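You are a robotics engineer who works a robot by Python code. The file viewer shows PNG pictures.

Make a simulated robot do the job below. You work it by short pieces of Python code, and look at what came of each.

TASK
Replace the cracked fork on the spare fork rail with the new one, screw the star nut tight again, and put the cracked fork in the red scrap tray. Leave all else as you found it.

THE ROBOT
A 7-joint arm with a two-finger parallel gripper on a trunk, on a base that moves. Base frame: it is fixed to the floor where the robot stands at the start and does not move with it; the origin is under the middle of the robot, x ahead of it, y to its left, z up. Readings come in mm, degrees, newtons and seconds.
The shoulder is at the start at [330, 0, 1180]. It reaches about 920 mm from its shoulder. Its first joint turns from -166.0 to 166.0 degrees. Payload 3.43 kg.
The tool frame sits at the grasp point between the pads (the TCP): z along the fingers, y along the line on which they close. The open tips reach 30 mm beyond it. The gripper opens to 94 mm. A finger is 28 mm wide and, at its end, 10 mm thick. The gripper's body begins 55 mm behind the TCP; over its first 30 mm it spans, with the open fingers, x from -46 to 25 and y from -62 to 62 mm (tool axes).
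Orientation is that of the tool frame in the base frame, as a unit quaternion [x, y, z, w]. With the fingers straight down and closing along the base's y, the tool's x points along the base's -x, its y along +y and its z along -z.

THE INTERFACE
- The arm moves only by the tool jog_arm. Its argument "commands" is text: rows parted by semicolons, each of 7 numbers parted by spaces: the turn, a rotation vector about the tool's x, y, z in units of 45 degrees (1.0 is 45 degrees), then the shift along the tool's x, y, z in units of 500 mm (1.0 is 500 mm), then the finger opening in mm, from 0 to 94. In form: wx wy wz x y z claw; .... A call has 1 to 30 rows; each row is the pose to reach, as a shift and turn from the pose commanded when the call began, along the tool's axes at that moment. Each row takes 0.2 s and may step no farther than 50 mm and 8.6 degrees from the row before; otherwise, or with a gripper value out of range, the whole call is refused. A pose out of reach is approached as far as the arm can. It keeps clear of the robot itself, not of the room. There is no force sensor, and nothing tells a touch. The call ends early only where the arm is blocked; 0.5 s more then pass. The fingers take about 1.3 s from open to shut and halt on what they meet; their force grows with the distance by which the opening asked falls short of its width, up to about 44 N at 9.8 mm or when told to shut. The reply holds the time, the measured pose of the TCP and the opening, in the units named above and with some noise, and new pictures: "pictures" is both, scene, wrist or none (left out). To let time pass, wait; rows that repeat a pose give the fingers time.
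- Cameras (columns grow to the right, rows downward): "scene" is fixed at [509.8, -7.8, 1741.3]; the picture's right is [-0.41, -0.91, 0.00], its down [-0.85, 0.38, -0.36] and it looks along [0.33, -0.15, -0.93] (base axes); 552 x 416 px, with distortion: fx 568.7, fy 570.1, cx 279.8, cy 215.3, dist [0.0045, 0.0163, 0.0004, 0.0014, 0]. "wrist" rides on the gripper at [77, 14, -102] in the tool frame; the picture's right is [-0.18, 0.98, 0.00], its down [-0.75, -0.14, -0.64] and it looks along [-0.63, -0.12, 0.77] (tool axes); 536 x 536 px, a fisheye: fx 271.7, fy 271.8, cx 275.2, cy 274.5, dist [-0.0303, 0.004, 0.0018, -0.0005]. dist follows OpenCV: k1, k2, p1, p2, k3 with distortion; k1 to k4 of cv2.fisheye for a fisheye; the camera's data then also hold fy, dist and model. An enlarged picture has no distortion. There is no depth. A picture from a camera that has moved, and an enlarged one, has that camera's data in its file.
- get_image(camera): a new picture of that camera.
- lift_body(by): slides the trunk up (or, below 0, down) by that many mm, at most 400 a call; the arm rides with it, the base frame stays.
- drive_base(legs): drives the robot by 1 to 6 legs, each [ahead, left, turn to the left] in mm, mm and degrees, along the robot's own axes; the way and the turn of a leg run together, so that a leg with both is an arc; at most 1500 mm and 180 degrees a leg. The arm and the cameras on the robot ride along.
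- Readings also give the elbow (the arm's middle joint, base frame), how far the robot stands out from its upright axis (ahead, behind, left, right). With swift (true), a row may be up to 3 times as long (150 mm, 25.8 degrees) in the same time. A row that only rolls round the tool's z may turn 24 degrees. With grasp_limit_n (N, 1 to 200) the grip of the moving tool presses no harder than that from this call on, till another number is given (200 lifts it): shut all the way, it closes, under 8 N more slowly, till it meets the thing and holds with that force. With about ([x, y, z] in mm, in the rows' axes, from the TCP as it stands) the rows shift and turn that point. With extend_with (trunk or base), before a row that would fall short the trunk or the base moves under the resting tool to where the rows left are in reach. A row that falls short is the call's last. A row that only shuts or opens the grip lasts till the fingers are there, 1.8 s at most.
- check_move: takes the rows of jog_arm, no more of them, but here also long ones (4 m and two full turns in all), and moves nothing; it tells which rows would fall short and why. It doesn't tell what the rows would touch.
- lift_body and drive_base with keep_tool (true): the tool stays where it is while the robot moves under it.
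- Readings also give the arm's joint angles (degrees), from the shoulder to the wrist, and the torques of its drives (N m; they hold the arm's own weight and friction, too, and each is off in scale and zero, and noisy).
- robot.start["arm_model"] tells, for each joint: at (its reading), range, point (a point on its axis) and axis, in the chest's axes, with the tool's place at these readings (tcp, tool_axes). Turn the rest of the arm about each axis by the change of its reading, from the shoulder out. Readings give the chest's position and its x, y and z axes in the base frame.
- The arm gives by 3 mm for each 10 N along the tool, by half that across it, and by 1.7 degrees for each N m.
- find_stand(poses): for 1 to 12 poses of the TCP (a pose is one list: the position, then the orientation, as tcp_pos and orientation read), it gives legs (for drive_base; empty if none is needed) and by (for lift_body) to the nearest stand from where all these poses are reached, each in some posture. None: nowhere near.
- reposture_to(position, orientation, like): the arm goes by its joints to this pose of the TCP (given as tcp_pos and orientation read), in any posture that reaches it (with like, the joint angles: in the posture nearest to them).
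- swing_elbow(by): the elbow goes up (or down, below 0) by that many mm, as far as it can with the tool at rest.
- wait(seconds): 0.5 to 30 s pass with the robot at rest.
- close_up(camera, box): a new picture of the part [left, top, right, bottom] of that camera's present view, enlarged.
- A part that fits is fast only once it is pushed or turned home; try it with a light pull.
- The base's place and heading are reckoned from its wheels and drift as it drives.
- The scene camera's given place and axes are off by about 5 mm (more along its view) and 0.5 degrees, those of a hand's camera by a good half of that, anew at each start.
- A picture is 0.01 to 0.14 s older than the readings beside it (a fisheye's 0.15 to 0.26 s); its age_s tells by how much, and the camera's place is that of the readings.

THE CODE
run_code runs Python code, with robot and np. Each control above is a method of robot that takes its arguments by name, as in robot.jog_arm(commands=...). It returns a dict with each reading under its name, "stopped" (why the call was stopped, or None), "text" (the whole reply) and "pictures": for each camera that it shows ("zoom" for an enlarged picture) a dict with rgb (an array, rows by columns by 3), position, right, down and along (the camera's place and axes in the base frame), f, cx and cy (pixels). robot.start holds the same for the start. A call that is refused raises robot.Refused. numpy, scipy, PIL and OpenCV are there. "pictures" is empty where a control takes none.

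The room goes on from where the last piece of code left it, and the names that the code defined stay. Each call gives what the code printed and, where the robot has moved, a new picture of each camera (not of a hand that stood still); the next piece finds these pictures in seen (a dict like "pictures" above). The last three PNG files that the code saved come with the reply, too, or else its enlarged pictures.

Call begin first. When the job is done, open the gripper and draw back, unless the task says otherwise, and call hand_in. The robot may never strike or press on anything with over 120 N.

Request:
begin()

```text
The code runs in /workdir/runs/start0.
t: 0.0
tcp_pos: [545.9, -362.0, 1142.3]
orientation: [-0.001, 1.0, 0.0, 0.0]
gripper_width: 93.9
joint angles: [109.6, 89.6, -59.4, 124.1, 108.0, -115.2, 18.5]
joint torques: [0.37, 18.94, 11.32, -1.08, -1.25, -0.14, -0.06]
elbow: [238.0, -359.8, 1200.0]
trunk travel left (down, up): [-375.0, 235.0]
robot x, y, heading: [2.5, -0.2, -0.0]
stands out: [592.0, 450.0, 290.0, 430.0]
chest position: [330.3, 0.3, 1180.1]
chest axes: [[1.0, 0.0, -0.0001], [0.0, 1.0, 0.0001], [0.0001, -0.0001, 1.0]]
at 0 s; pictures: scene, wrist
```

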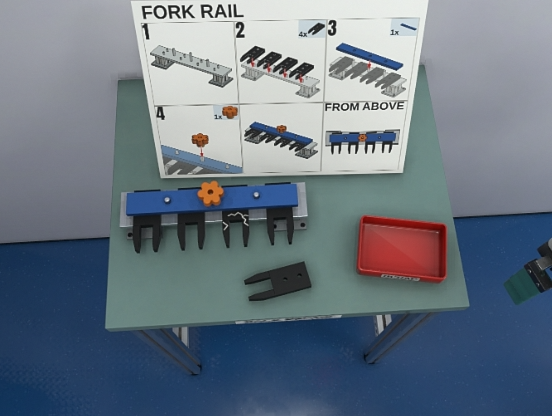

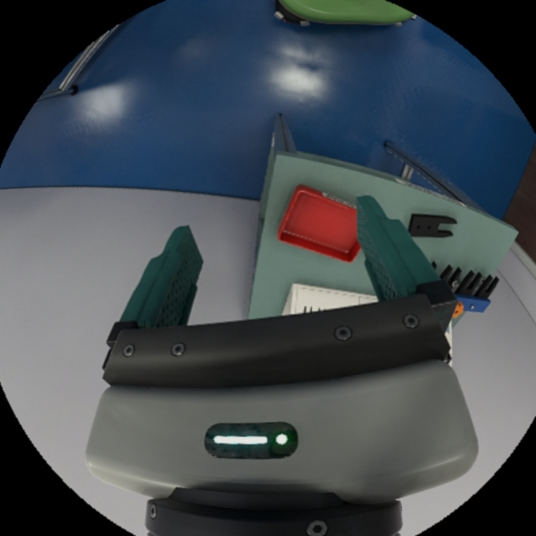

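```python
from PIL import Image
import cv2
print({k:v for k,v in robot.start.items() if k not in('pictures','text')})
for k,p in robot.start['pictures'].items():
    print(k,{a:b for a,b in p.items() if a!='rgb'})
r=robot.close_up(camera='scene',box=[130,0,430,180]); Image.fromarray(r['pictures']['zoom']['rgb']).save('a.png')
print({a:b for a,b in r['pictures']['zoom'].items() if a!='rgb'}, r['pictures']['zoom']['rgb'].shape)
r=robot.close_up(camera='scene',box=[110,160,330,320]); Image.fromarray(r['pictures']['zoom']['rgb']).save('b.png')
r=robot.close_up(camera='scene',box=[230,290,360,340]); Image.fromarray(r['pictures']['zoom']['rgb']).save('c.png')
```

```text
{'stopped': None, 't': 0.0, 'tcp_pos': [545.9, -362.0, 1142.3], 'orientation': [-0.001, 1.0, 0.0, 0.0], 'gripper_width': 93.9, 'joint angles': [109.6, 89.6, -59.4, 124.1, 108.0, -115.2, 18.5], 'joint torques': [0.37, 18.94, 11.32, -1.08, -1.25, -0.14, -0.06], 'elbow': [238.0, -359.8, 1200.0], 'trunk travel left (down, up)': [-375.0, 235.0], 'robot x, y, heading': [2.5, -0.2, -0.0], 'stands out': [592.0, 450.0, 290.0, 430.0], 'chest position': [330.3, 0.3, 1180.1], 'chest axes': [[1.0, 0.0, -0.0001], [0.0, 1.0, 0.0001], [0.0001, -0.0001, 1.0]], 'arm_model': {'at': [109.6, 89.62, -59.4, 124.09, 108.02, -115.17, 18.46], 'range': [[-164.0, 164.0], [-66.0, 124.0], [-147.0, 147.0], [2.0, 147.0], [-164.0, 164.0], [-115.0, 115.0], [-172.0, 172.0]], 'point': [[-0.1, 0.1, 100.2], [-0.1, 0.1, 0.2], [-37.4, -104.7, -0.5], [-94.2, -360.3, 16.9], [2.8, -365.6, 72.2], [215.4, -362.8, 167.4], [215.4, -362.8, 97.4]], 'axis': [[0.0001, -0.0001, -1.0], [-0.9421, 0.3354, -0.0001], [-0.3354, -0.9421, -0.0065], [-0.4816, 0.1655, 0.8606], [0.8585, 0.2865, 0.4253], [0.3165, -0.9486, 0.0001], [0.0001, -0.0001, -1.0]], 'slides': [False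, False, False, False, False, False, False], 'tcp': [215.4, -362.8, -37.6], 'tool_axes': [[-1.0, 0.0001, -0.0001], [0.0001, 1.0, -0.0001], [0.0001, -0.0001, -1.0]]}}
scene {'position': array([ 509.8,   -7.8, 1741.3]), 'right': array([-0.4107, -0.9118,  0.    ]), 'down': array([-0.8496,  0.3827, -0.3629]), 'along': array([ 0.3309, -0.1491, -0.9318]), 'f': 568.7, 'cx': 279.8, 'cy': 215.3, 'fy': 570.1, 'dist': array([0.0045, 0.0163, 0.0004, 0.0014, 0.    ]), 'model': 'radial', 'age_s': 0.102}
wrist {'position': array([ 467.7, -349.5, 1244.3]), 'right': array([ 0.185 ,  0.9827, -0.    ]), 'down': array([ 0.7538, -0.1419,  0.6416]), 'along': array([ 0.6305, -0.1188, -0.767 ]), 'f': 271.7, 'cx': 275.2, 'cy': 274.5, 'fy': 271.8, 'dist': array([-0.0303,  0.004 ,  0.0018, -0.0005]), 'model': 'fisheye', 'age_s': 0.248}
{'position': array([ 509.8,   -7.8, 1741.3]), 'right': array([-0.4107, -0.9118,  0.    ]), 'down': array([-0.8496,  0.3827, -0.3629]), 'along': array([ 0.3309, -0.1491, -0.9318]), 'f': 1046.8, 'cx': 275.9, 'cy': 396.2, 'age_s': 0.102} (417, 552, 3)
at 0 s; pictures: a.png, b.png, c.png
```

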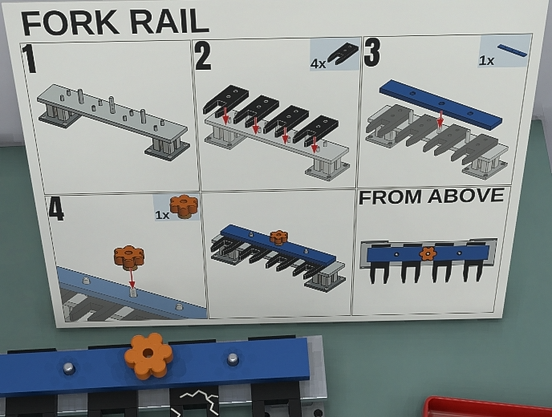

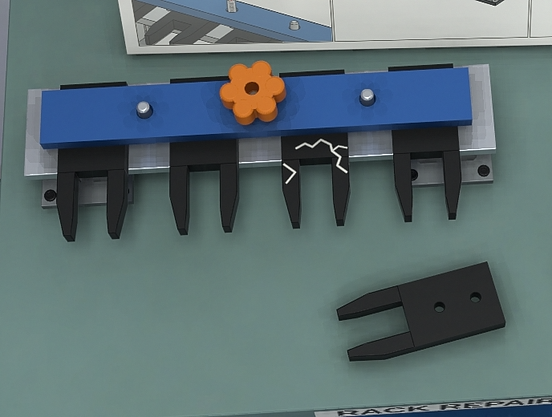

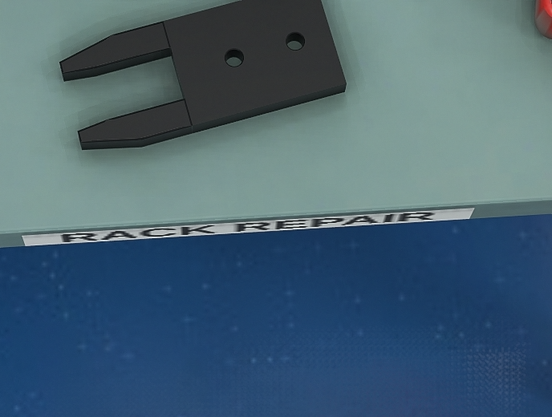

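```python
def zoom(cam,box,name,scale=1):
    r=robot.close_up(camera=cam,box=box); p=r['pictures']['zoom']
    im=Image.fromarray(p['rgb'])
    if scale!=1: im=im.resize((int(im.width*scale),int(im.height*scale)),Image.LANCZOS)
    im.save(name); return p
zoom('scene',[140,20,240,100],'a.png',1.6)
zoom('scene',[232,18,332,100],'b.png',1.6)
zoom('scene',[322,15,422,100],'c.png',1.6)
```

```text
at 0 s; pictures: a.png, b.png, c.png
```

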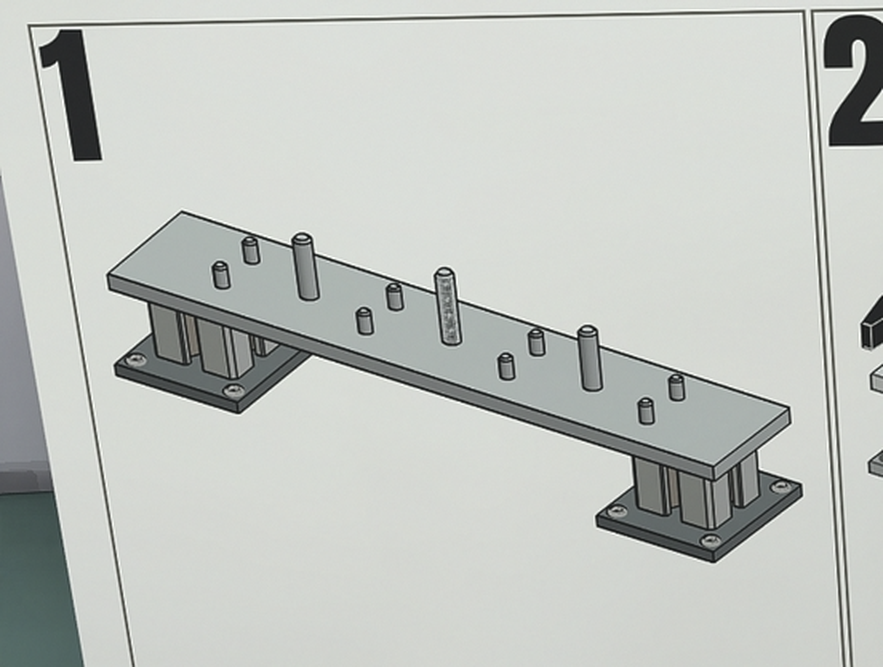

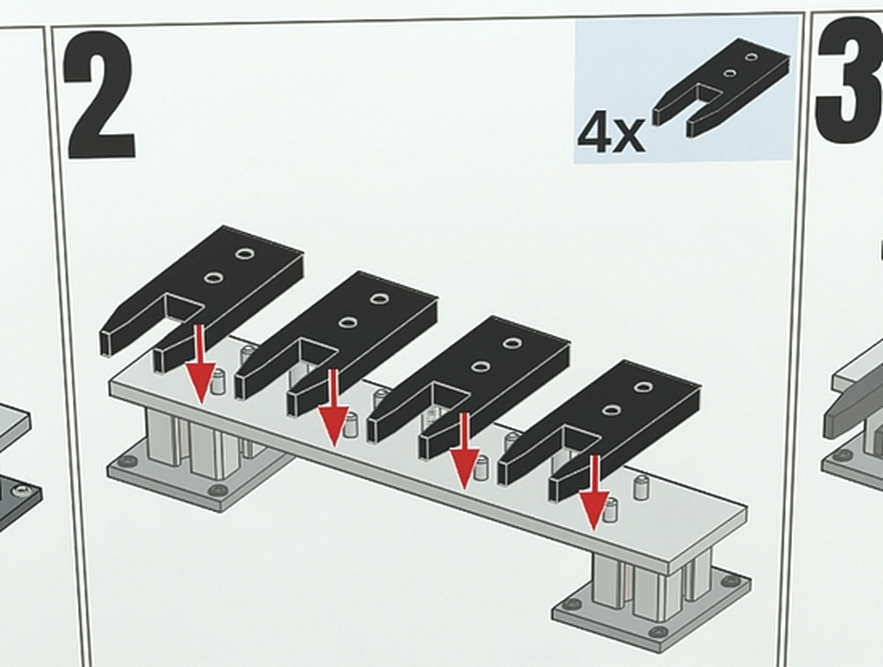

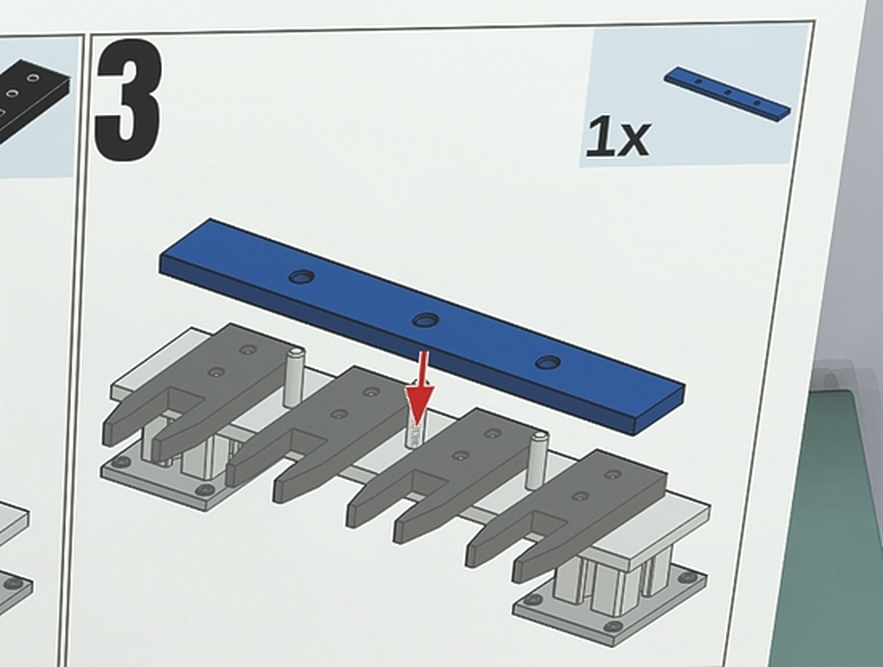

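```python
zoom('scene',[148,100,248,180],'a.png',1.6)
zoom('scene',[235,98,335,180],'b.png',1.6)
zoom('scene',[318,98,418,178],'c.png',1.6)
```

```text
at 0 s; pictures: a.png, b.png, c.png
```

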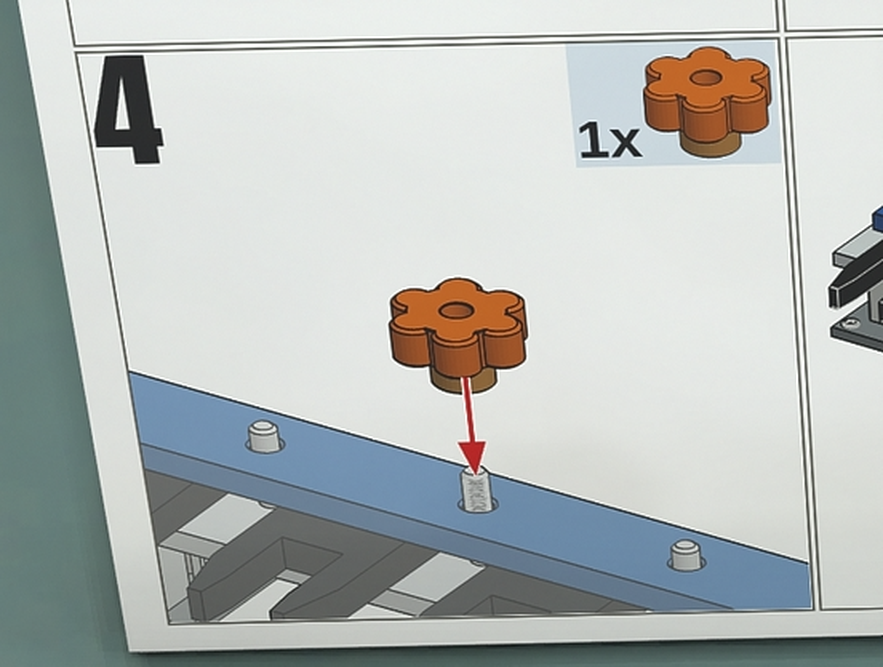

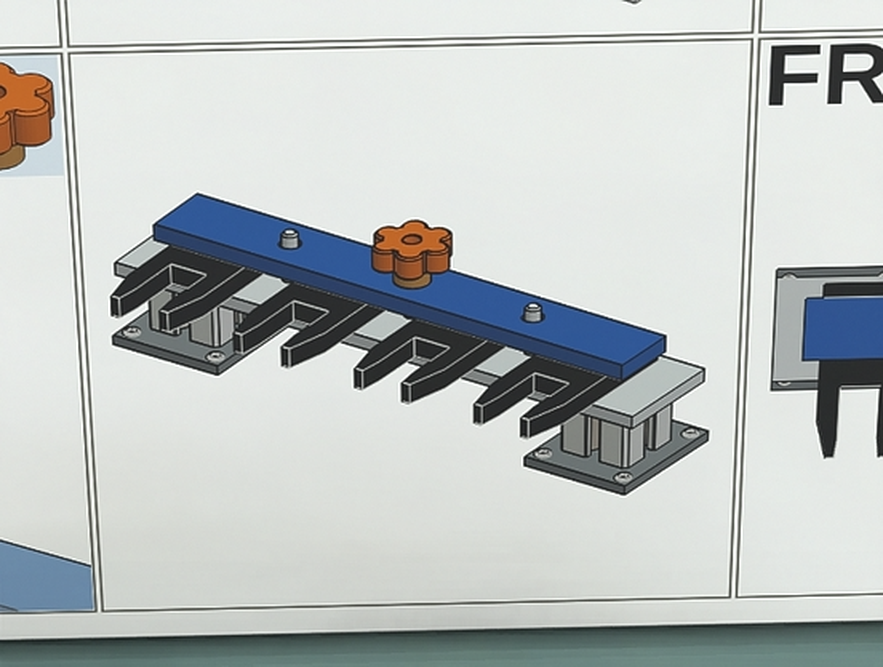

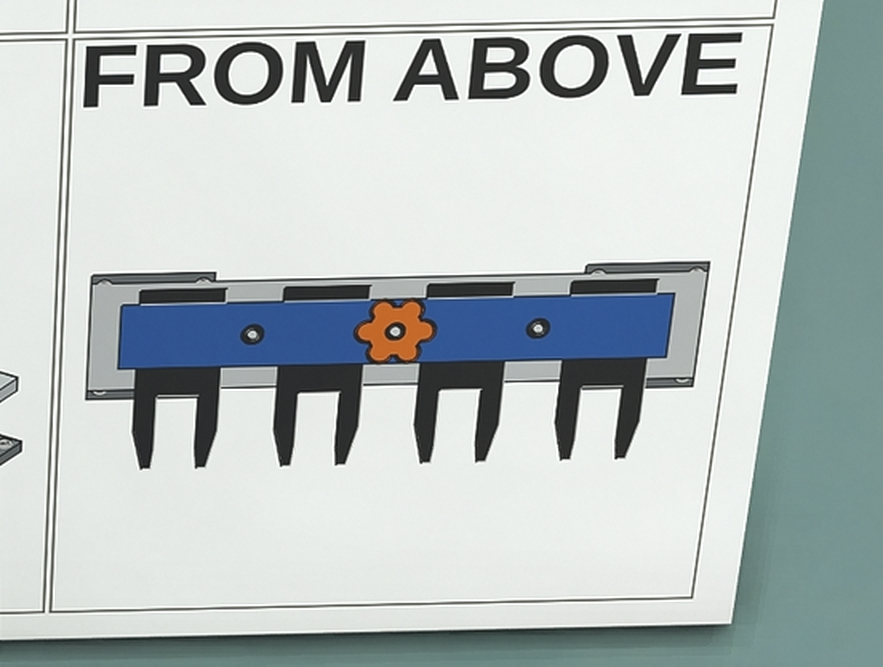

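```python
from scipy.spatial.transform import Rotation as Rot
from scipy.optimize import least_squares
np.set_printoptions(precision=2,suppress=True,linewidth=160)
def Rc(p): 
    M=np.array([p['right'],p['down'],p['along']]).T
    U,S,Vt=np.linalg.svd(M); return U@Vt
def ray(p,u,v):
    K=np.array([[p['f'],0,p['cx']],[0,p.get('fy',p['f']),p['cy']],[0,0,1.]])
    pt=np.array([[[u,v]]],float)
    if p.get('model')=='fisheye':
        xd=(u-p['cx'])/p['f']; yd=(v-p['cy'])/p['fy']; td=np.hypot(xd,yd); k=p['dist']; th=td
        for i in range(20):
            th=td/(1+k[0]*th**2+k[1]*th**4+k[2]*th**6+k[3]*th**8)
        d=np.array([np.sin(th)*xd/max(td,1e-9),np.sin(th)*yd/max(td,1e-9),np.cos(th)])
    elif 'dist' in p:
        x=cv2.undistortPoints(pt,K,np.array(p['dist']))[0,0]; d=np.array([x[0],x[1],1])
    else:
        d=np.array([(u-p['cx'])/p['f'],(v-p['cy'])/p.get('fy',p['f']),1])
    d=Rc(p)@d; return np.array(p['position'],float),d/np.linalg.norm(d)
def proj(p,X):
    X=np.atleast_2d(np.array(X,float)); c=(X-p['position'])@Rc(p)
    fy=p.get('fy',p['f'])
    if p.get('model')=='fisheye':
        r=np.hypot(c[:,0],c[:,1]); th=np.arctan2(r,c[:,2]); k=p['dist']
        td=th*(1+k[0]*th**2+k[1]*th**4+k[2]*th**6+k[3]*th**8)
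        return np.c_[p['cx']+p['f']*td*c[:,0]/r,p['cy']+fy*td*c[:,1]/r]
    if 'dist' in p:
        K=np.array([[p['f'],0,p['cx']],[0,fy,p['cy']],[0,0,1.]])
        return cv2.projectPoints(c,np.zeros(3),np.zeros(3),K,np.array(p['dist']))[0][:,0]
    return np.c_[p['cx']+p['f']*c[:,0]/c[:,2],p['cy']+fy*c[:,1]/c[:,2]]
def onz(p,u,v,z):
    o,d=ray(p,u,v); return o+d*(z-o[2])/d[2]
def tri(obs):
    A=np.zeros((3,3));b=np.zeros(3);rs=[]
    for p,u,v in obs:
        o,d=ray(p,u,v); M=np.eye(3)-np.outer(d,d); A+=M;b+=M@o; rs.append((o,M))
    X=np.linalg.solve(A,b); return X,np.array([np.linalg.norm(M@(X-o)) for o,M in rs])
S0=robot.start['pictures']['scene'];W0=robot.start['pictures']['wrist']
print('corner FR',tri([(S0,468,306),(W0,276,152)]))
print('corner FL',tri([(S0,106,328),(W0,518,231)]))
print('nut',tri([(S0,210,191),(W0,459,309)]))
print('fork',tri([(S0,311,287),(W0,412,214)]))
Image.fromarray(W0['rgb']).resize((1072,1072),Image.LANCZOS).save('a.png')
```

```text
corner FR (array([ 566.85, -366.46,  832.09]), array([1.7, 1.7]))
corner FL (array([768.61, 174.97, 845.69]), array([1.31, 1.31]))
nut (array([869.63, -52.81, 947.72]), array([2.04, 2.04]))
fork (array([ 696.32, -147.  ,  850.63]), array([3.19, 3.19]))
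at 0 s; pictures: a.png
```

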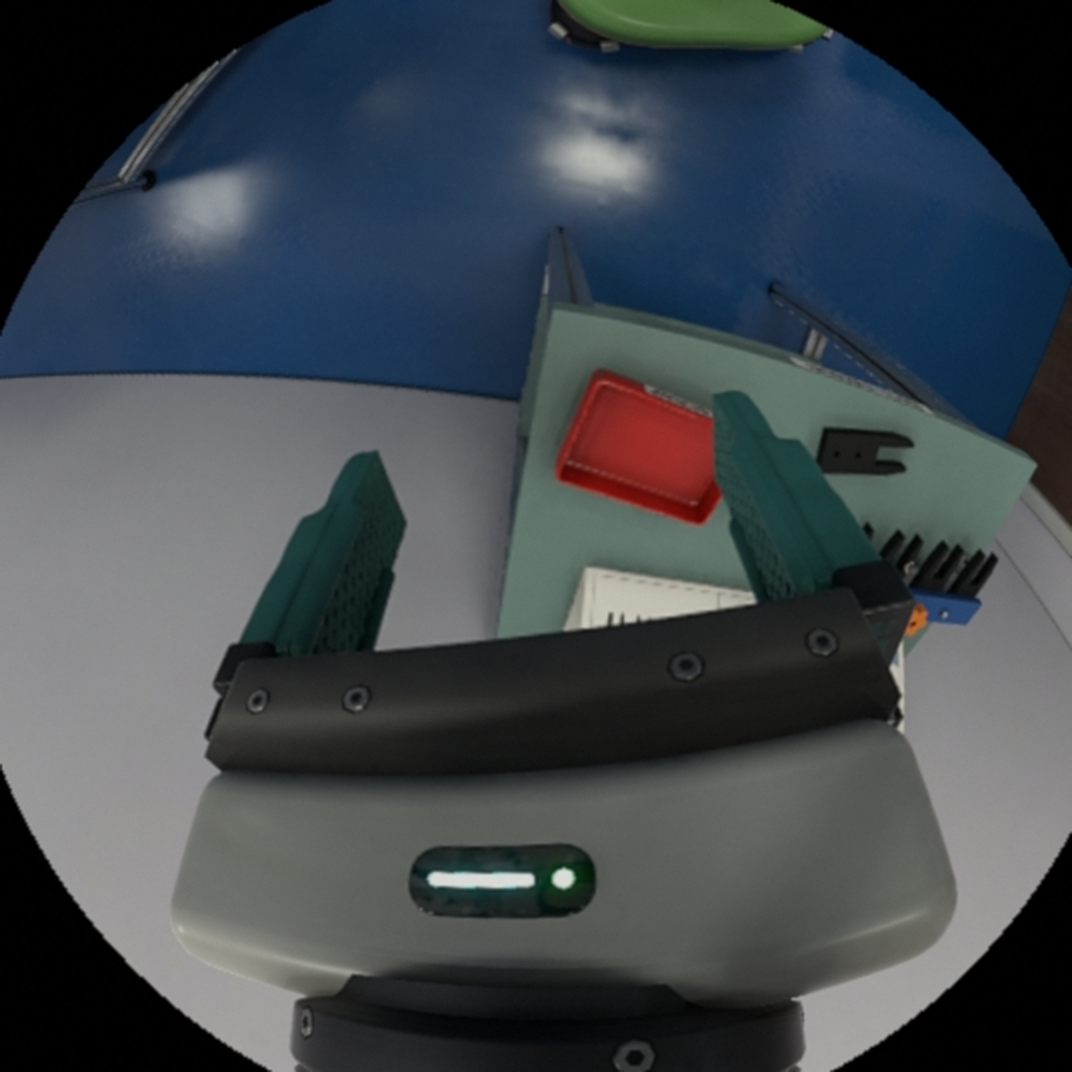

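```python
for n,(u,v,z) in dict(FR=(468,306,840),FL=(106,328,840),BL=(118,80,840),sheetL=(163,178,840),sheetR=(403,173,840),tray1=(360,215,870),tray2=(447,224,870),tray3=(447,281,870),tray4=(358,270,870),
   fork1=(304,262,850),fork2=(311,286,850),fork3=(249,299,850),fork4=(244,281,850),nut=(210,191,945),dowL=(167,199,925),dowR=(256,195,925),barL=(126,194,920),barR=(297,184,920),barL2=(126,213,920),barR2=(298,203,920)).items():
    print(n,onz(S0,u,v,z))
print(robot.start['text'])
```

```text
FR [ 564.88 -362.43  840.  ]
FL [768.99 176.59 840.  ]
BL [1202.05   13.17  840.  ]
sheetL [977.22   5.37 840.  ]
sheetR [ 813.62 -381.05  840.  ]
tray1 [ 765.56 -267.58  870.  ]
tray2 [ 693.33 -389.7   870.  ]
tray3 [ 610.63 -341.25  870.  ]
tray4 [ 683.78 -222.01  870.  ]
fork1 [ 735.84 -152.88  850.  ]
fork2 [ 695.09 -146.14  850.  ]
fork3 [716.48 -47.15 850.  ]
fork4 [746.76 -51.33 850.  ]
nut [872.66 -54.23 945.  ]
dowL [896.69  10.75 925.  ]
dowR [ 845.9  -118.43  925.  ]
barL [933.6   66.78 920.  ]
barR [ 838.65 -185.82  920.  ]
barL2 [903.08  77.06 920.  ]
barR2 [ 808.53 -173.58  920.  ]
t: 0.0
tcp_pos: [545.9, -362.0, 1142.3]
orientation: [-0.001, 1.0, 0.0, 0.0]
gripper_width: 93.9
joint angles: [109.6, 89.6, -59.4, 124.1, 108.0, -115.2, 18.5]
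joint torques: [0.37, 18.94, 11.32, -1.08, -1.25, -0.14, -0.06]
elbow: [238.0, -359.8, 1200.0]
trunk travel left (down, up): [-375.0, 235.0]
robot x, y, heading: [2.5, -0.2, -0.0]
stands out: [592.0, 450.0, 290.0, 430.0]
chest position: [330.3, 0.3, 1180.1]
chest axes: [[1.0, 0.0, -0.0001], [0.0, 1.0, 0.0001], [0.0001, -0.0001, 1.0]]
at 0 s; pictures: none, as the robot has not moved
```

```python
H=np.radians(-21.5)
A=np.array([np.cos(H),np.sin(H),0]);B=np.array([-np.sin(H),np.cos(H),0]);Z=np.array([0,0,1.])
R0=Rot.from_matrix(np.array([[-1,0,0],[0,1,0],[0,0,-1.]]))
def down(yaw_deg,tilt=0):  # yaw about base z; tilt about tool y
    return Rot.from_euler('z',yaw_deg,degrees=True)*R0*Rot.from_euler('y',tilt,degrees=True)
class St: pass
st=St(); st.p=np.array(robot.start['tcp_pos']); st.R=Rot.from_quat(robot.start['orientation']); st.g=94; st.last=robot.start
def yaw_of(R):
    x=R.as_matrix()[:,0]; return np.degrees(np.arctan2(-x[1],-x[0]))
def rep(r):
    p=np.array(r['tcp_pos']);R=Rot.from_quat(r['orientation'])
    e=(R*st.R.inv()).as_rotvec(degrees=True)
    print('t%.1f'%r['t'],'tcp',p,'err',p-st.p,'rot err',e,'yaw %.1f'%yaw_of(R),'g',r['gripper_width'],'stop:',r['stopped'])
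    print('   q',r['joint angles'],'tau',r['joint torques'])
def rows_for(poses):
    out=[]
    for p,R,g in poses:
        w=(st.R.inv()*R).as_rotvec(degrees=True)/45; d=st.R.inv().apply(p-st.p)/500
        out.append(' '.join('%.6f'%x for x in list(w)+list(d))+' %.2f'%g)
    return '; '.join(out)
def send(poses,quiet=False,**kw):
    r=robot.jog_arm(commands=rows_for(poses),**kw)
    st.p,st.R,st.g=poses[-1][0].copy(),poses[-1][1],poses[-1][2]; st.last=r
    if r['stopped']:
        print('STOPPED',r['text'])
    if not quiet: rep(r)
    return r
def interp(p,R,g,step=30,astep=7,p0=None,Rs=None):
    p0=st.p if p0 is None else p0; Rs=st.R if Rs is None else Rs
    w=(Rs.inv()*R).as_rotvec()
    n=max(1,int(np.ceil(max(np.linalg.norm(p-p0)/step,np.degrees(np.linalg.norm(w))/astep))))
    return [(p0+(p-p0)*(i/n),Rs*Rot.from_rotvec(w*i/n),g) for i in range(1,n+1)]
def move(p=None,R=None,g=None,step=30,astep=7,quiet=False,**kw):
    p=st.p if p is None else np.array(p,float); R=st.R if R is None else R; g=st.g if g is None else g
    ps=interp(p,R,g,step,astep)
    for i in range(0,len(ps),30):
        r=send(ps[i:i+30],quiet=True,**kw)
        if r['stopped']: break
    if not quiet: rep(r)
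    return r
def check(p,R):
    print(robot.check_move(commands=rows_for([(np.array(p,float),R,st.g)]))['text'])
NUT=np.array([872.,-54,945])
tp=NUT-A*90+Z*150
check(tp,down(-21.5))
r=move(tp,down(-21.5))
print(r['text'])
```

```text
every row is in reach
t3.5 tcp [ 790.4  -23.5 1095.9] err [ 2.14 -2.49  0.9 ] rot err [ 0.27  0.18 -0.06] yaw -21.6 g 93.9 stop: None
   q [56.8, 108.3, -81.9, 119.0, 110.1, -87.9, 84.7] tau [0.95, 18.21, 12.92, -2.3, -1.44, 0.04, -0.05]
t: 3.5
tcp_pos: [790.4, -23.5, 1095.9]
orientation: [0.187, 0.982, 0.002, -0.002]
gripper_width: 93.9
joint angles: [56.8, 108.3, -81.9, 119.0, 110.1, -87.9, 84.7]
joint torques: [0.95, 18.21, 12.92, -2.3, -1.44, 0.04, -0.05]
elbow: [552.4, -276.3, 1300.3]
joints allow a turn about the tool's z of: [80.0, -260.0]
trunk travel left (down, up): [-375.0, 235.0]
robot x, y, heading: [2.5, -0.2, -0.0]
stands out: [839.0, 450.0, 290.0, 347.0]
chest position: [330.7, -0.2, 1179.4]
chest axes: [[1.0, -0.0002, -0.0002], [0.0002, 1.0, 0.0], [0.0002, 0.0, 1.0]]
at 4 s; pictures: scene, wrist
```

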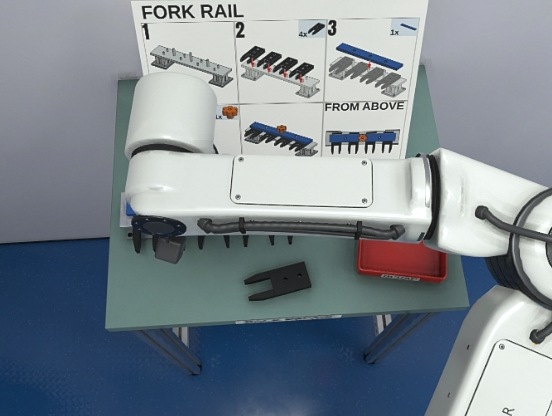

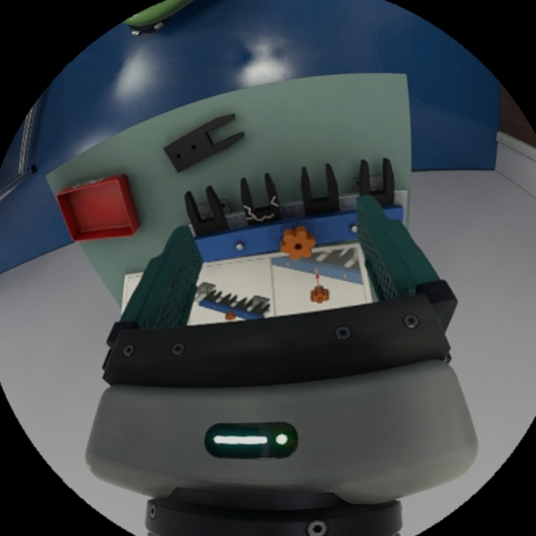

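```python
for i in range(5):
    r=robot.wait(seconds=0.5); rep(r)
r=robot.get_image(camera='wrist'); print(r.keys()); print({a:b for a,b in r['pictures']['wrist'].items() if a!='rgb'})
V={}
V['v1a']=zoom('wrist',[175,140,415,290],'a.png',1.8)
V['v1b']=zoom('wrist',[220,165,330,275],'b.png',1.8)
V['v1c']=zoom('wrist',[150,90,260,200],'c.png',1.8)
for k in V: print({a:b for a,b in V[k].items() if a!='rgb'},V[k]['rgb'].shape)
```

```text
t4.0 tcp [ 790.2  -23.5 1096. ] err [ 1.94 -2.49  1.  ] rot err [0.27 0.18 0.07] yaw -21.4 g 93.9 stop: None
   q [56.9, 108.3, -81.8, 119.2, 110.1, -87.9, 84.7] tau [0.63, 18.0, 12.26, -2.28, -1.34, -0.12, -0.06]
t4.5 tcp [ 790.1  -23.7 1096. ] err [ 1.84 -2.69  1.  ] rot err [0.27 0.18 0.07] yaw -21.4 g 93.9 stop: None
   q [56.9, 108.3, -81.8, 119.2, 110.1, -87.9, 84.7] tau [0.39, 18.11, 12.31, -2.54, -1.33, -0.09, -0.01]
t5.0 tcp [ 790.1  -23.7 1096. ] err [ 1.84 -2.69  1.  ] rot err [0.27 0.18 0.07] yaw -21.4 g 93.9 stop: None
   q [56.9, 108.3, -81.8, 119.2, 110.1, -87.9, 84.7] tau [0.45, 18.35, 12.43, -2.15, -1.41, -0.07, -0.02]
t5.5 tcp [ 790.1  -23.7 1096. ] err [ 1.84 -2.69  1.  ] rot err [0.27 0.18 0.07] yaw -21.4 g 93.9 stop: None
   q [56.9, 108.3, -81.8, 119.2, 110.1, -87.9, 84.7] tau [0.59, 18.38, 11.85, -2.03, -1.33, -0.12, -0.01]
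t6.0 tcp [ 790.1  -23.7 1096. ] err [ 1.84 -2.69  1.  ] rot err [0.27 0.18 0.07] yaw -21.4 g 93.9 stop: None
   q [56.9, 108.3, -81.8, 119.2, 110.1, -87.9, 84.7] tau [0.42, 18.3, 12.01, -2.32, -1.35, -0.08, -0.03]
dict_keys(['stopped', 'text', 'taken', 'pictures'])
{'position': array([ 722.7,   17.8, 1198.6]), 'right': array([0.53, 0.85, 0.  ]), 'down': array([ 0.65, -0.41,  0.64]), 'along': array([ 0.54, -0.34, -0.77]), 'f': 271.7, 'cx': 275.2, 'cy': 274.5, 'fy': 271.8, 'dist': array([-0.03,  0.  ,  0.  , -0.  ]), 'model': 'fisheye', 'age_s': 0.227}
{'position': array([ 722.7,   17.8, 1198.6]), 'right': array([0.53, 0.85, 0.  ]), 'down': array([ 0.65, -0.41,  0.64]), 'along': array([ 0.54, -0.34, -0.77]), 'f': 501.7, 'cx': 215.7, 'cy': 405.7, 'age_s': 0.227} (536, 536, 3)
{'position': array([ 722.7,   17.8, 1198.6]), 'right': array([0.53, 0.85, 0.  ]), 'down': array([ 0.65, -0.41,  0.64]), 'along': array([ 0.54, -0.34, -0.77]), 'f': 1224.4, 'cx': 269.0, 'cy': 533.4, 'age_s': 0.227} (536, 536, 3)
{'position': array([ 722.7,   17.8, 1198.6]), 'right': array([0.53, 0.85, 0.  ]), 'down': array([ 0.65, -0.41,  0.64]), 'along': array([ 0.54, -0.34, -0.77]), 'f': 846.0, 'cx': 555.2, 'cy': 774.7, 'age_s': 0.227} (536, 536, 3)
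at 6 s; pictures: scene, wrist, a.png, b.png, c.png
```

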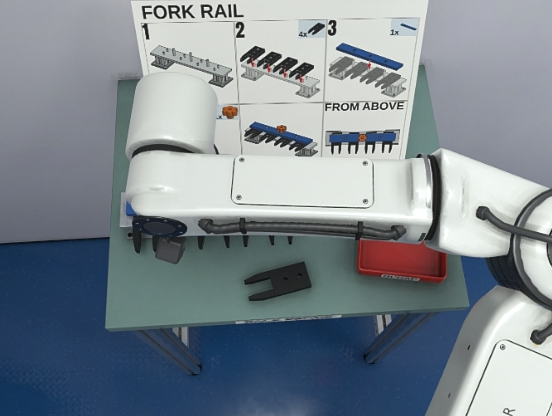

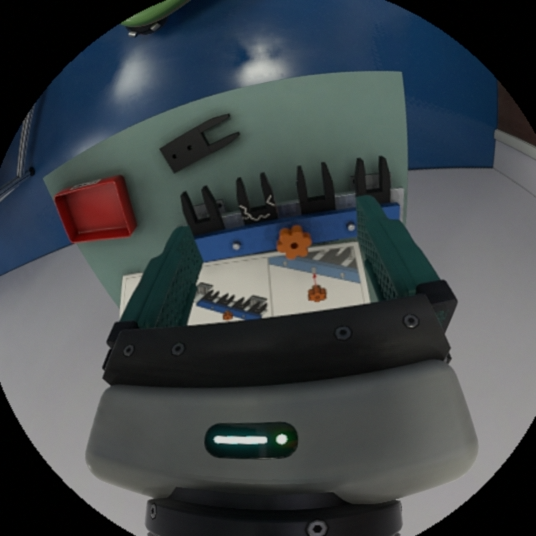

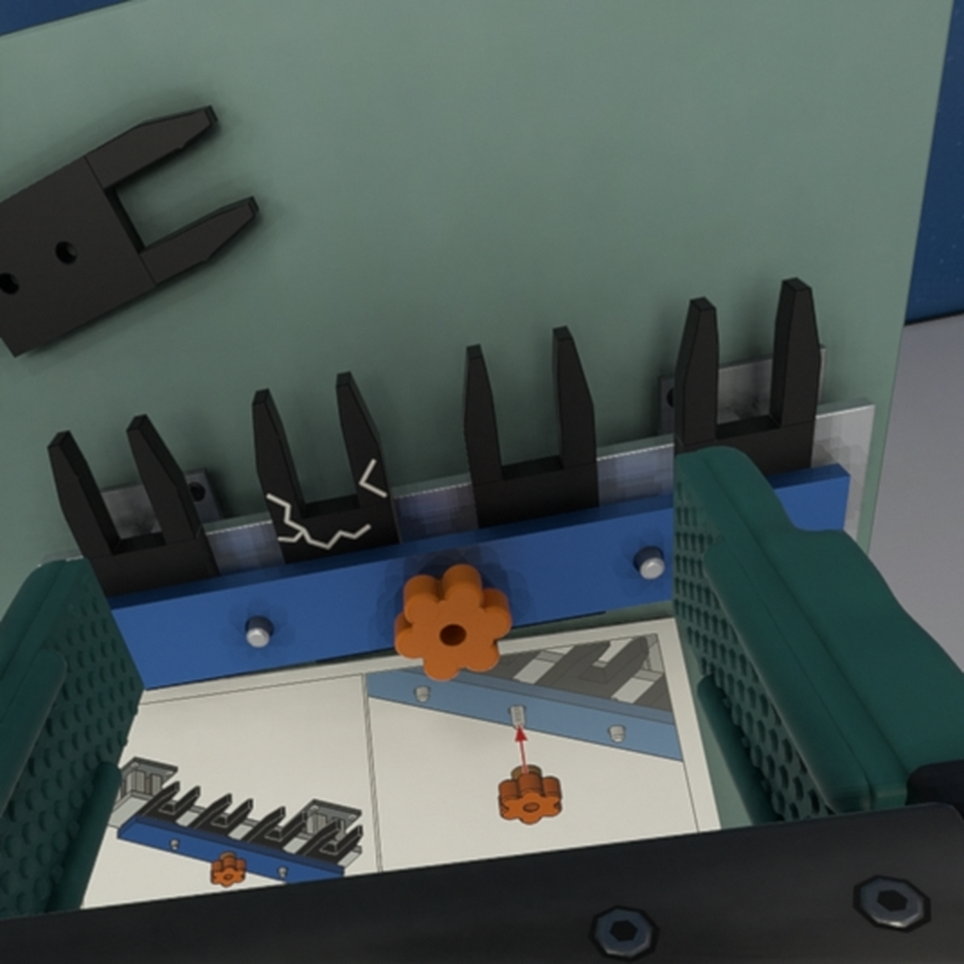

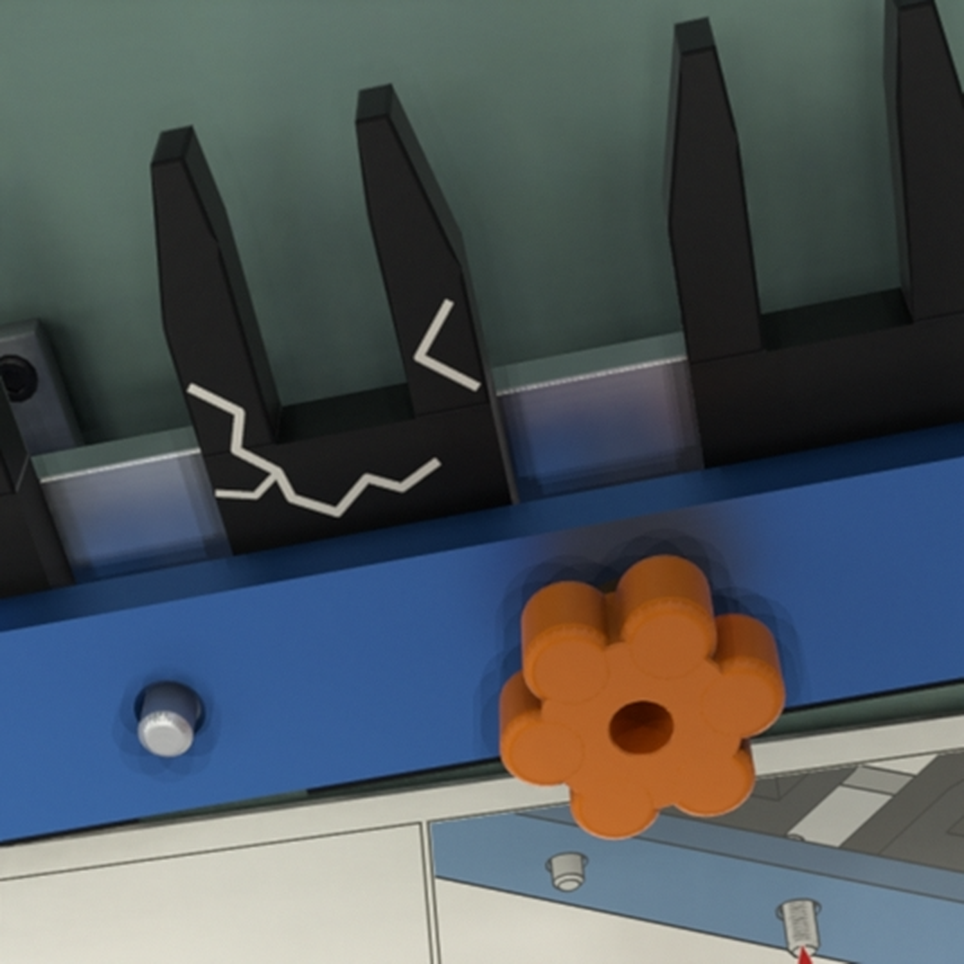

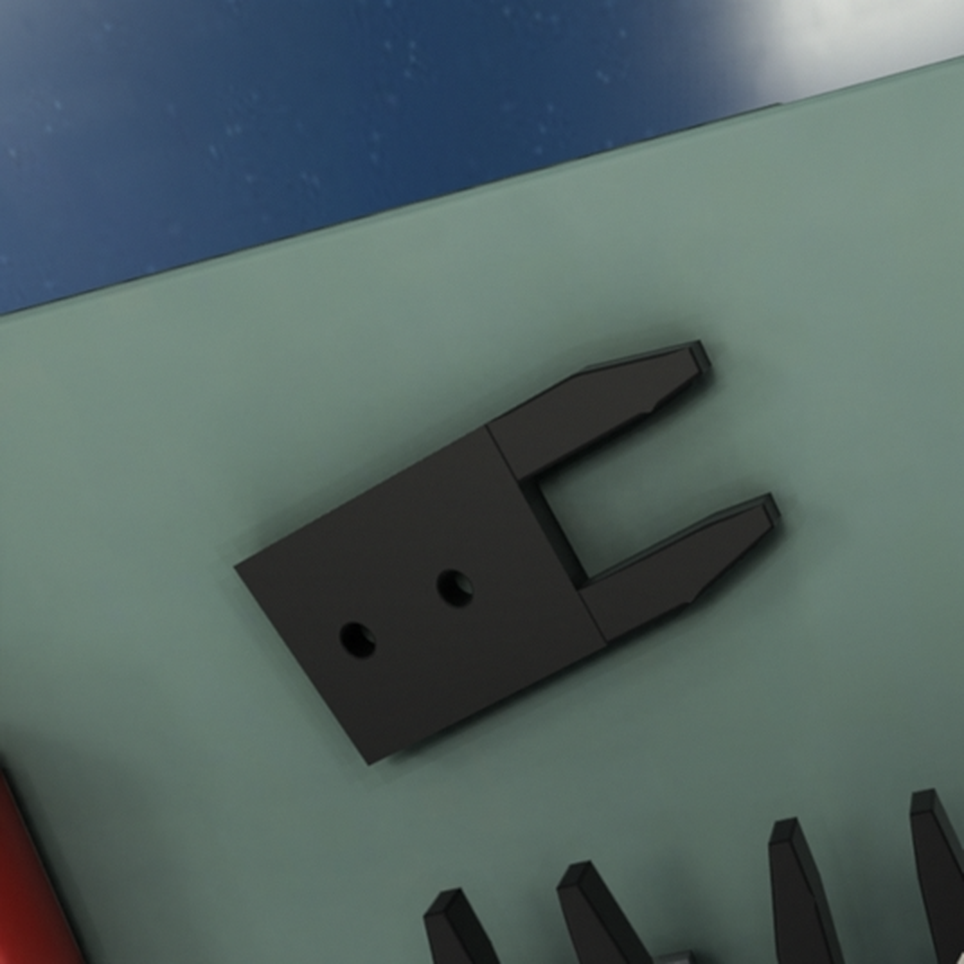

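```python
s=1.8
def P(k,u,v,s=1.8): return (V[k],(u+.5)/s-.5,(v+.5)/s-.5)
SZ=dict(position=S0['position'],right=S0['right'],down=S0['down'],along=S0['along'])
print('nut',tri([(S0,210.3,195.5-4),P('v1b',641,727)]))
print('dowR',tri([(S0,256.3,194),P('v1b',166,734)]))
print('dowL',tri([(S0,167,198.5),P('v1a',652,567)]))
print('hole1',tri([(S0,285,277.7),P('v1c',455,588)]))
print('hole2',tri([(S0,299.5,273.8),P('v1c',358,640)]))
r=move(NUT+Z*75-A*15,down(-21.5)); r=robot.wait(seconds=0.8); rep(r)
V['v2a']=zoom('wrist',[175,120,375,320],'a.png',1.8)
```

```text
nut (array([871.73, -52.67, 950.16]), array([2.59, 2.59]))
dowR (array([ 850.68, -119.38,  923.84]), array([2.74, 2.74]))
dowL (array([889.33,  11.68, 943.15]), array([1.67, 1.67]))
hole1 (array([ 724.49, -113.86,  852.38]), array([0.55, 0.55]))
hole2 (array([ 720.75, -137.82,  852.92]), array([0.66, 0.66]))
t7.5 tcp [ 857.3  -48.2 1018.7] err [-0.74  0.3  -1.3 ] rot err [0.16 0.2  0.07] yaw -21.4 g 93.9 stop: None
   q [51.3, 100.6, -92.0, 107.2, 99.8, -84.9, 76.7] tau [1.0, 21.92, 13.35, -0.81, -1.49, 0.01, 0.05]
t8.3 tcp [ 857.3  -48.2 1019. ] err [-0.74  0.3  -1.  ] rot err [0.27 0.18 0.07] yaw -21.4 g 93.9 stop: None
   q [51.4, 100.6, -92.0, 107.3, 99.8, -84.9, 76.7] tau [0.22, 21.33, 13.27, -1.23, -1.38, -0.09, -0.01]
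at 8 s; pictures: scene, wrist, a.png
```

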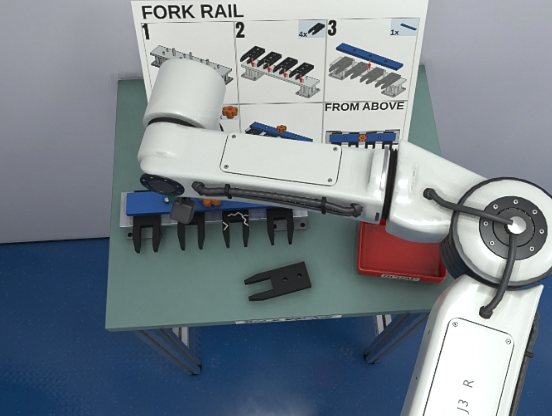

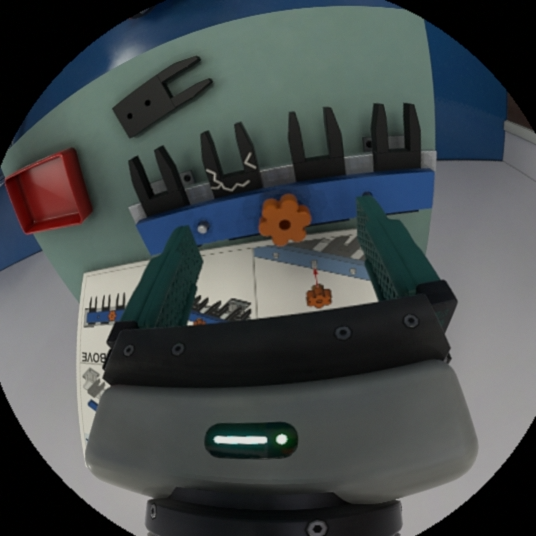

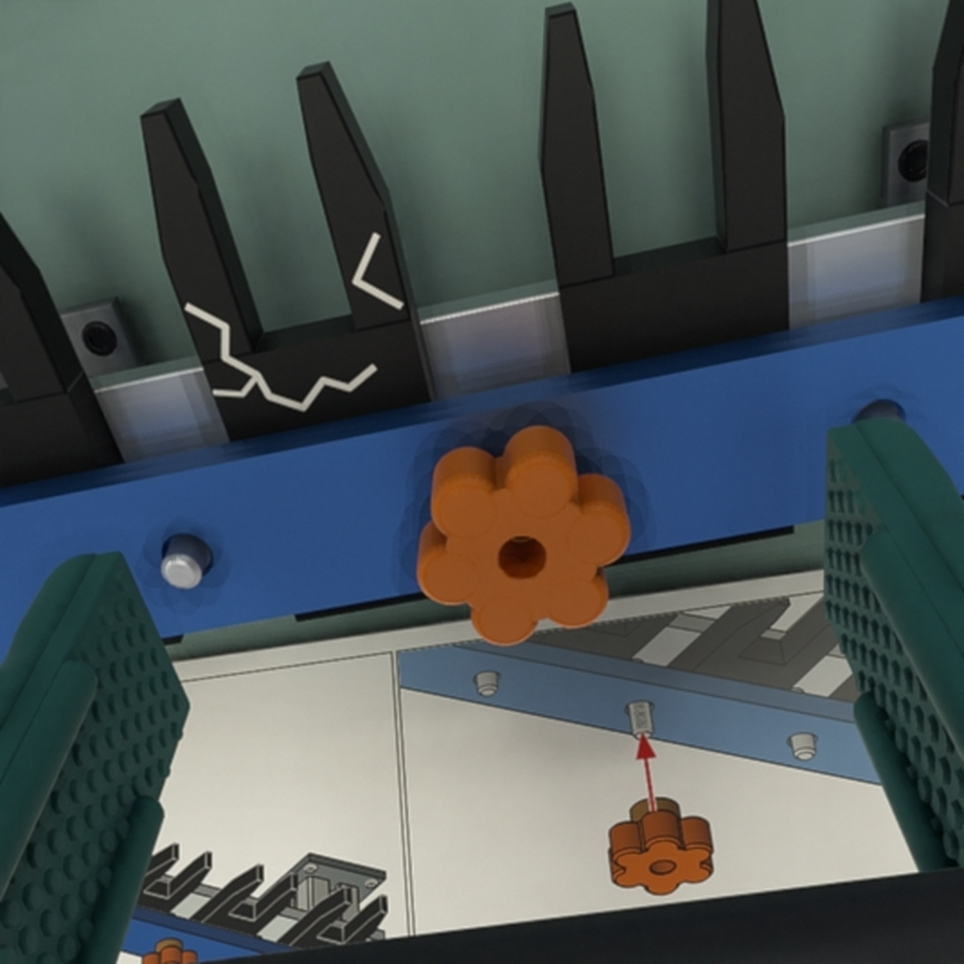

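```python
from PIL import ImageDraw
print('nut',tri([P('v2a',522,557),P('v1b',641,727)]))
print('dowR',tri([P('v2a',181,571),P('v1b',166,734)]))
print('L',tri([P('v2a',357,282),P('v1b',421,357)]))
def wristcam():
    return robot.get_image(camera='wrist')['pictures']['wrist']
def zoom_at(p,X,half_mm,cam='wrist',minpx=45):
    X=np.array(X,float)
    pts=proj(p,[X+half_mm*(i*A+j*B) for i in(-1,1) for j in (-1,1)])
    c=(pts.min(0)+pts.max(0))/2; h=max((pts.max(0)-pts.min(0)).max()/2,minpx)
    Hh,Ww=p['rgb'].shape[:2]
    box=[int(max(0,c[0]-h)),int(max(0,c[1]-h)),int(min(Ww,c[0]+h)),int(min(Hh,c[1]+h))]
    return robot.close_up(camera=cam,box=box)['pictures']['zoom']
def ortho(p,X,half,res=0.1,halfb=None,ax=None):
    # top view, picture up = +A, picture right = -B
    a,b=(A,B) if ax is None else ax
    hb=half if halfb is None else halfb
    n=int(2*half/res); m=int(2*hb/res)
    jj,ii=np.meshgrid(np.arange(m),np.arange(n))
    Xs=np.array(X)[None]+((half-(ii.ravel()+.5)*res)[:,None]*a)+((hb-(jj.ravel()+.5)*res)[:,None]*b)
    uv=proj(p,Xs).astype(np.float32)
    im=cv2.remap(p['rgb'],uv[:,0].reshape(n,m),uv[:,1].reshape(n,m),cv2.INTER_CUBIC)
    f=lambda u,v: np.array(X)+(half-(v+.5)*res)*a+(hb-(u+.5)*res)*b
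    return im,f
def montage(ims,name,cols=3,size=None):
    ims=[Image.fromarray(i) if isinstance(i,np.ndarray) else i for i in ims]
    if size: ims=[i.resize((size,int(size*i.height/i.width)),Image.LANCZOS) for i in ims]
    w=max(i.width for i in ims);h=max(i.height for i in ims); rows=(len(ims)+cols-1)//cols
    M=Image.new('RGB',(w*min(cols,len(ims)),h*rows))
    for k,i in enumerate(ims): M.paste(i,((k%cols)*w,(k//cols)*h))
    M.save(name)
w=wristcam()
F=dict(nut=tri([P('v2a',522,557),P('v1b',641,727)])[0],dowR=tri([P('v2a',181,571),P('v1b',166,734)])[0],L=tri([P('v2a',357,282),P('v1b',421,357)])[0],h1=np.array([724.5,-113.9,852]),h2=np.array([720.7,-137.8,852]))
ims=[]
for k,X in F.items():
    z=zoom_at(w,X,20); ims.append(ortho(z,X,20)[0])
montage(ims,'a.png')
```

```text
nut (array([885.2 , -56.83, 932.18]), array([0.32, 0.32]))
dowR (array([ 853.47, -119.52,  925.19]), array([0.73, 0.73]))
L (array([831.12, -60.24, 904.56]), array([0.45, 0.45]))
at 8 s; pictures: a.png
```

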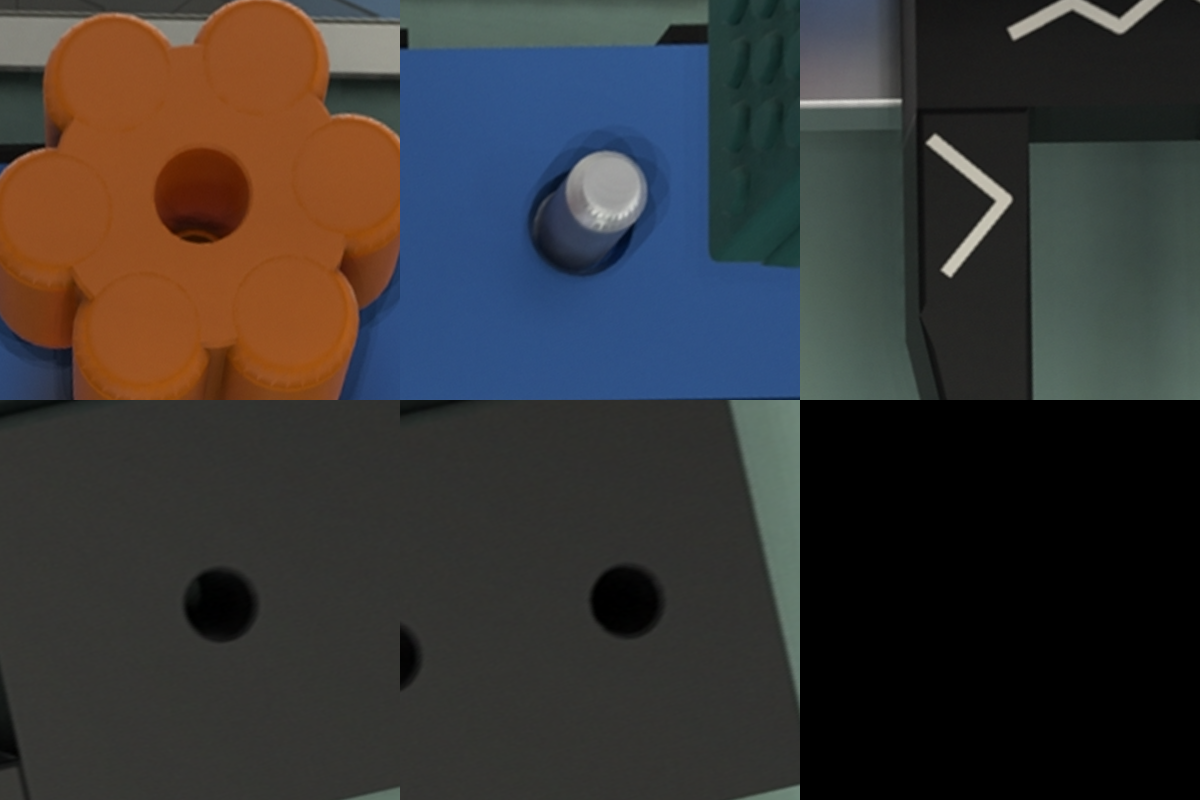

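```python
from scipy import ndimage as ndi
def circ(im,c0,rr,search=40,sign=1):
    g=ndi.gaussian_filter(im.astype(float),(1.5,1.5,0))
    gy=np.gradient(g,axis=0).sum(2);gx=np.gradient(g,axis=1).sum(2)
    th=np.linspace(0,2*np.pi,72,endpoint=False);cs,sn=np.cos(th),np.sin(th)
    def sc(c):  # c: (n,3)
        x=c[:,0,None]+c[:,2,None]*cs;y=c[:,1,None]+c[:,2,None]*sn
        v=ndi.map_coordinates(gx,[y,x],order=1)*cs+ndi.map_coordinates(gy,[y,x],order=1)*sn
        v=v*sign if sign else abs(v)
        return (np.sign(v)*np.sqrt(abs(v))).mean(1)
    C=np.array([(c0[0]+i,c0[1]+j,r) for i in range(-search,search+1,2) for j in range(-search,search+1,2) for r in np.arange(rr[0],rr[1]+.1,2)],float)
    b=C[np.argmax(sc(C))]
    for stp in (0.7,0.2):
        C=np.array([b+stp*np.array((i,j,k)) for i in range(-3,4) for j in range(-3,4) for k in range(-3,4)])
        s=sc(C); b=C[np.argmax(s)]
    return b,s.max()
def mark(im,c,col=(0,255,0)):
    I=Image.fromarray(im);d=ImageDraw.Draw(I)
    if len(c)>2: d.ellipse([c[0]-c[2],c[1]-c[2],c[0]+c[2],c[1]+c[2]],outline=col)
    d.line([c[0]-6,c[1],c[0]+6,c[1]],fill=col);d.line([c[0],c[1]-6,c[0],c[1]+6],fill=col); return I
F['nut']=np.array([876,-54,943.])
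views=[]
def grab(feats=None):
    r=robot.wait(seconds=0.8); w=wristcam()
    v=dict(p=np.array(r['tcp_pos']),R=Rot.from_quat(r['orientation']),w=w,z={},q=r['joint angles'],cp=st.p.copy(),cR=st.R)
    for k in (feats or F):
        X=F[k]; uv=proj(w,X)[0]
        if 30<uv[0]<506 and 30<uv[1]<380:
            try: v['z'][k]=zoom_at(w,X,22)
            except robot.Refused as e: print(e)
    views.append(v); rep(r); return v
grab()
N0=np.array([876,-54,1020.])
for yaw,da,db,dz in [(-81.5,0,0,0),(-141.5,0,0,0),(-201.5,0,0,0),(-111.5,-60,0,0),(-21.5,-60,-50,0),(-21.5,20,-30,0),(-21.5,-30,40,0),(38.5,0,0,0)]:
    move(N0+A*da+B*db+Z*dz,down(yaw),quiet=True,astep=8); grab()
```

```text
t9.1 tcp [ 857.3  -48.2 1018.9] err [-0.74  0.3  -1.1 ] rot err [0.27 0.18 0.07] yaw -21.4 g 93.9 stop: None
   q [51.4, 100.6, -92.0, 107.3, 99.8, -84.9, 76.7] tau [0.42, 20.99, 13.32, -1.12, -1.34, -0.08, -0.01]
t11.9 tcp [ 877.3  -55.5 1018.6] err [ 1.3 -1.5 -1.4] rot err [ 0.16  0.01 -0.31] yaw -81.8 g 93.9 stop: None
   q [49.1, 104.0, -96.1, 102.2, 102.6, -81.1, 133.1] tau [0.49, 21.92, 13.21, -1.66, -1.33, -0.04, 0.0]
t14.6 tcp [ 876.6  -56.2 1019. ] err [ 0.6 -2.2 -1. ] rot err [ 0.04 -0.11 13.96] yaw -127.5 g 93.9 stop: None
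   q [43.6, 120.0, -113.4, 101.5, 117.9, -63.9, 172.6] tau [0.66, 21.56, 10.35, -3.51, -1.25, -0.08, 0.01]
t15.6 tcp [ 876.6  -56.2 1019. ] err [ 0.6 -2.2 -1. ] rot err [ 0.    0.   73.96] yaw -127.5 g 93.9 stop: None
   q [43.6, 120.0, -113.4, 101.5, 117.9, -63.9, 172.6] tau [0.4, 22.07, 10.58, -3.67, -1.32, -0.08, -0.05]
t19.2 tcp [ 840.  -105.2 1020. ] err [ 19.83 -73.19   0.  ] rot err [-0.17  0.03 73.94] yaw -37.6 g 93.9 stop: None
   q [58.1, 106.3, -96.1, 109.5, 103.4, -79.0, 86.9] tau [0.69, 20.65, 12.79, -2.05, -1.36, -0.07, 0.03]
t22.8 tcp [ 881.  -134.8 1017.5] err [ 79.15 -56.27  -2.5 ] rot err [ 0.12 -0.02 73.6 ] yaw 52.1 g 93.9 stop: None
   q [55.5, 99.8, -92.3, 98.2, 99.5, -86.2, -10.1] tau [0.48, 23.15, 12.94, -1.15, -1.36, -0.13, -0.01]
t24.6 tcp [ 913.1  -59.4 1021.3] err [29.49 29.84  1.3 ] rot err [ 0.12 -0.02 73.6 ] yaw 52.1 g 93.9 stop: None
   q [45.1, 98.6, -92.4, 92.9, 98.6, -87.1, -4.8] tau [0.5, 23.75, 12.93, -0.64, -1.41, -0.15, 0.0]
t26.4 tcp [ 827.   -55.3 1022.4] err [-35.75 -49.51   2.4 ] rot err [ 0.22 -0.17 73.81] yaw 52.3 g 93.9 stop: None
   q [55.8, 101.4, -90.8, 114.3, 100.1, -84.4, 5.8] tau [0.5, 20.6, 13.08, -1.37, -1.4, -0.12, 0.02]
t29.3 tcp [ 878.3  -55.7 1019.3] err [ 2.3 -1.7 -0.7] rot err [ 0.16 -0.08 73.67] yaw 112.2 g 93.9 stop: None
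   q [49.6, 97.2, -89.4, 102.2, 97.3, -89.1, -59.6] tau [0.53, 22.45, 13.31, -0.66, -1.4, -0.07, 0.01]
at 29 s; pictures: scene, wrist, 100_zoom.png, 101_zoom.png, 102_zoom.png
```

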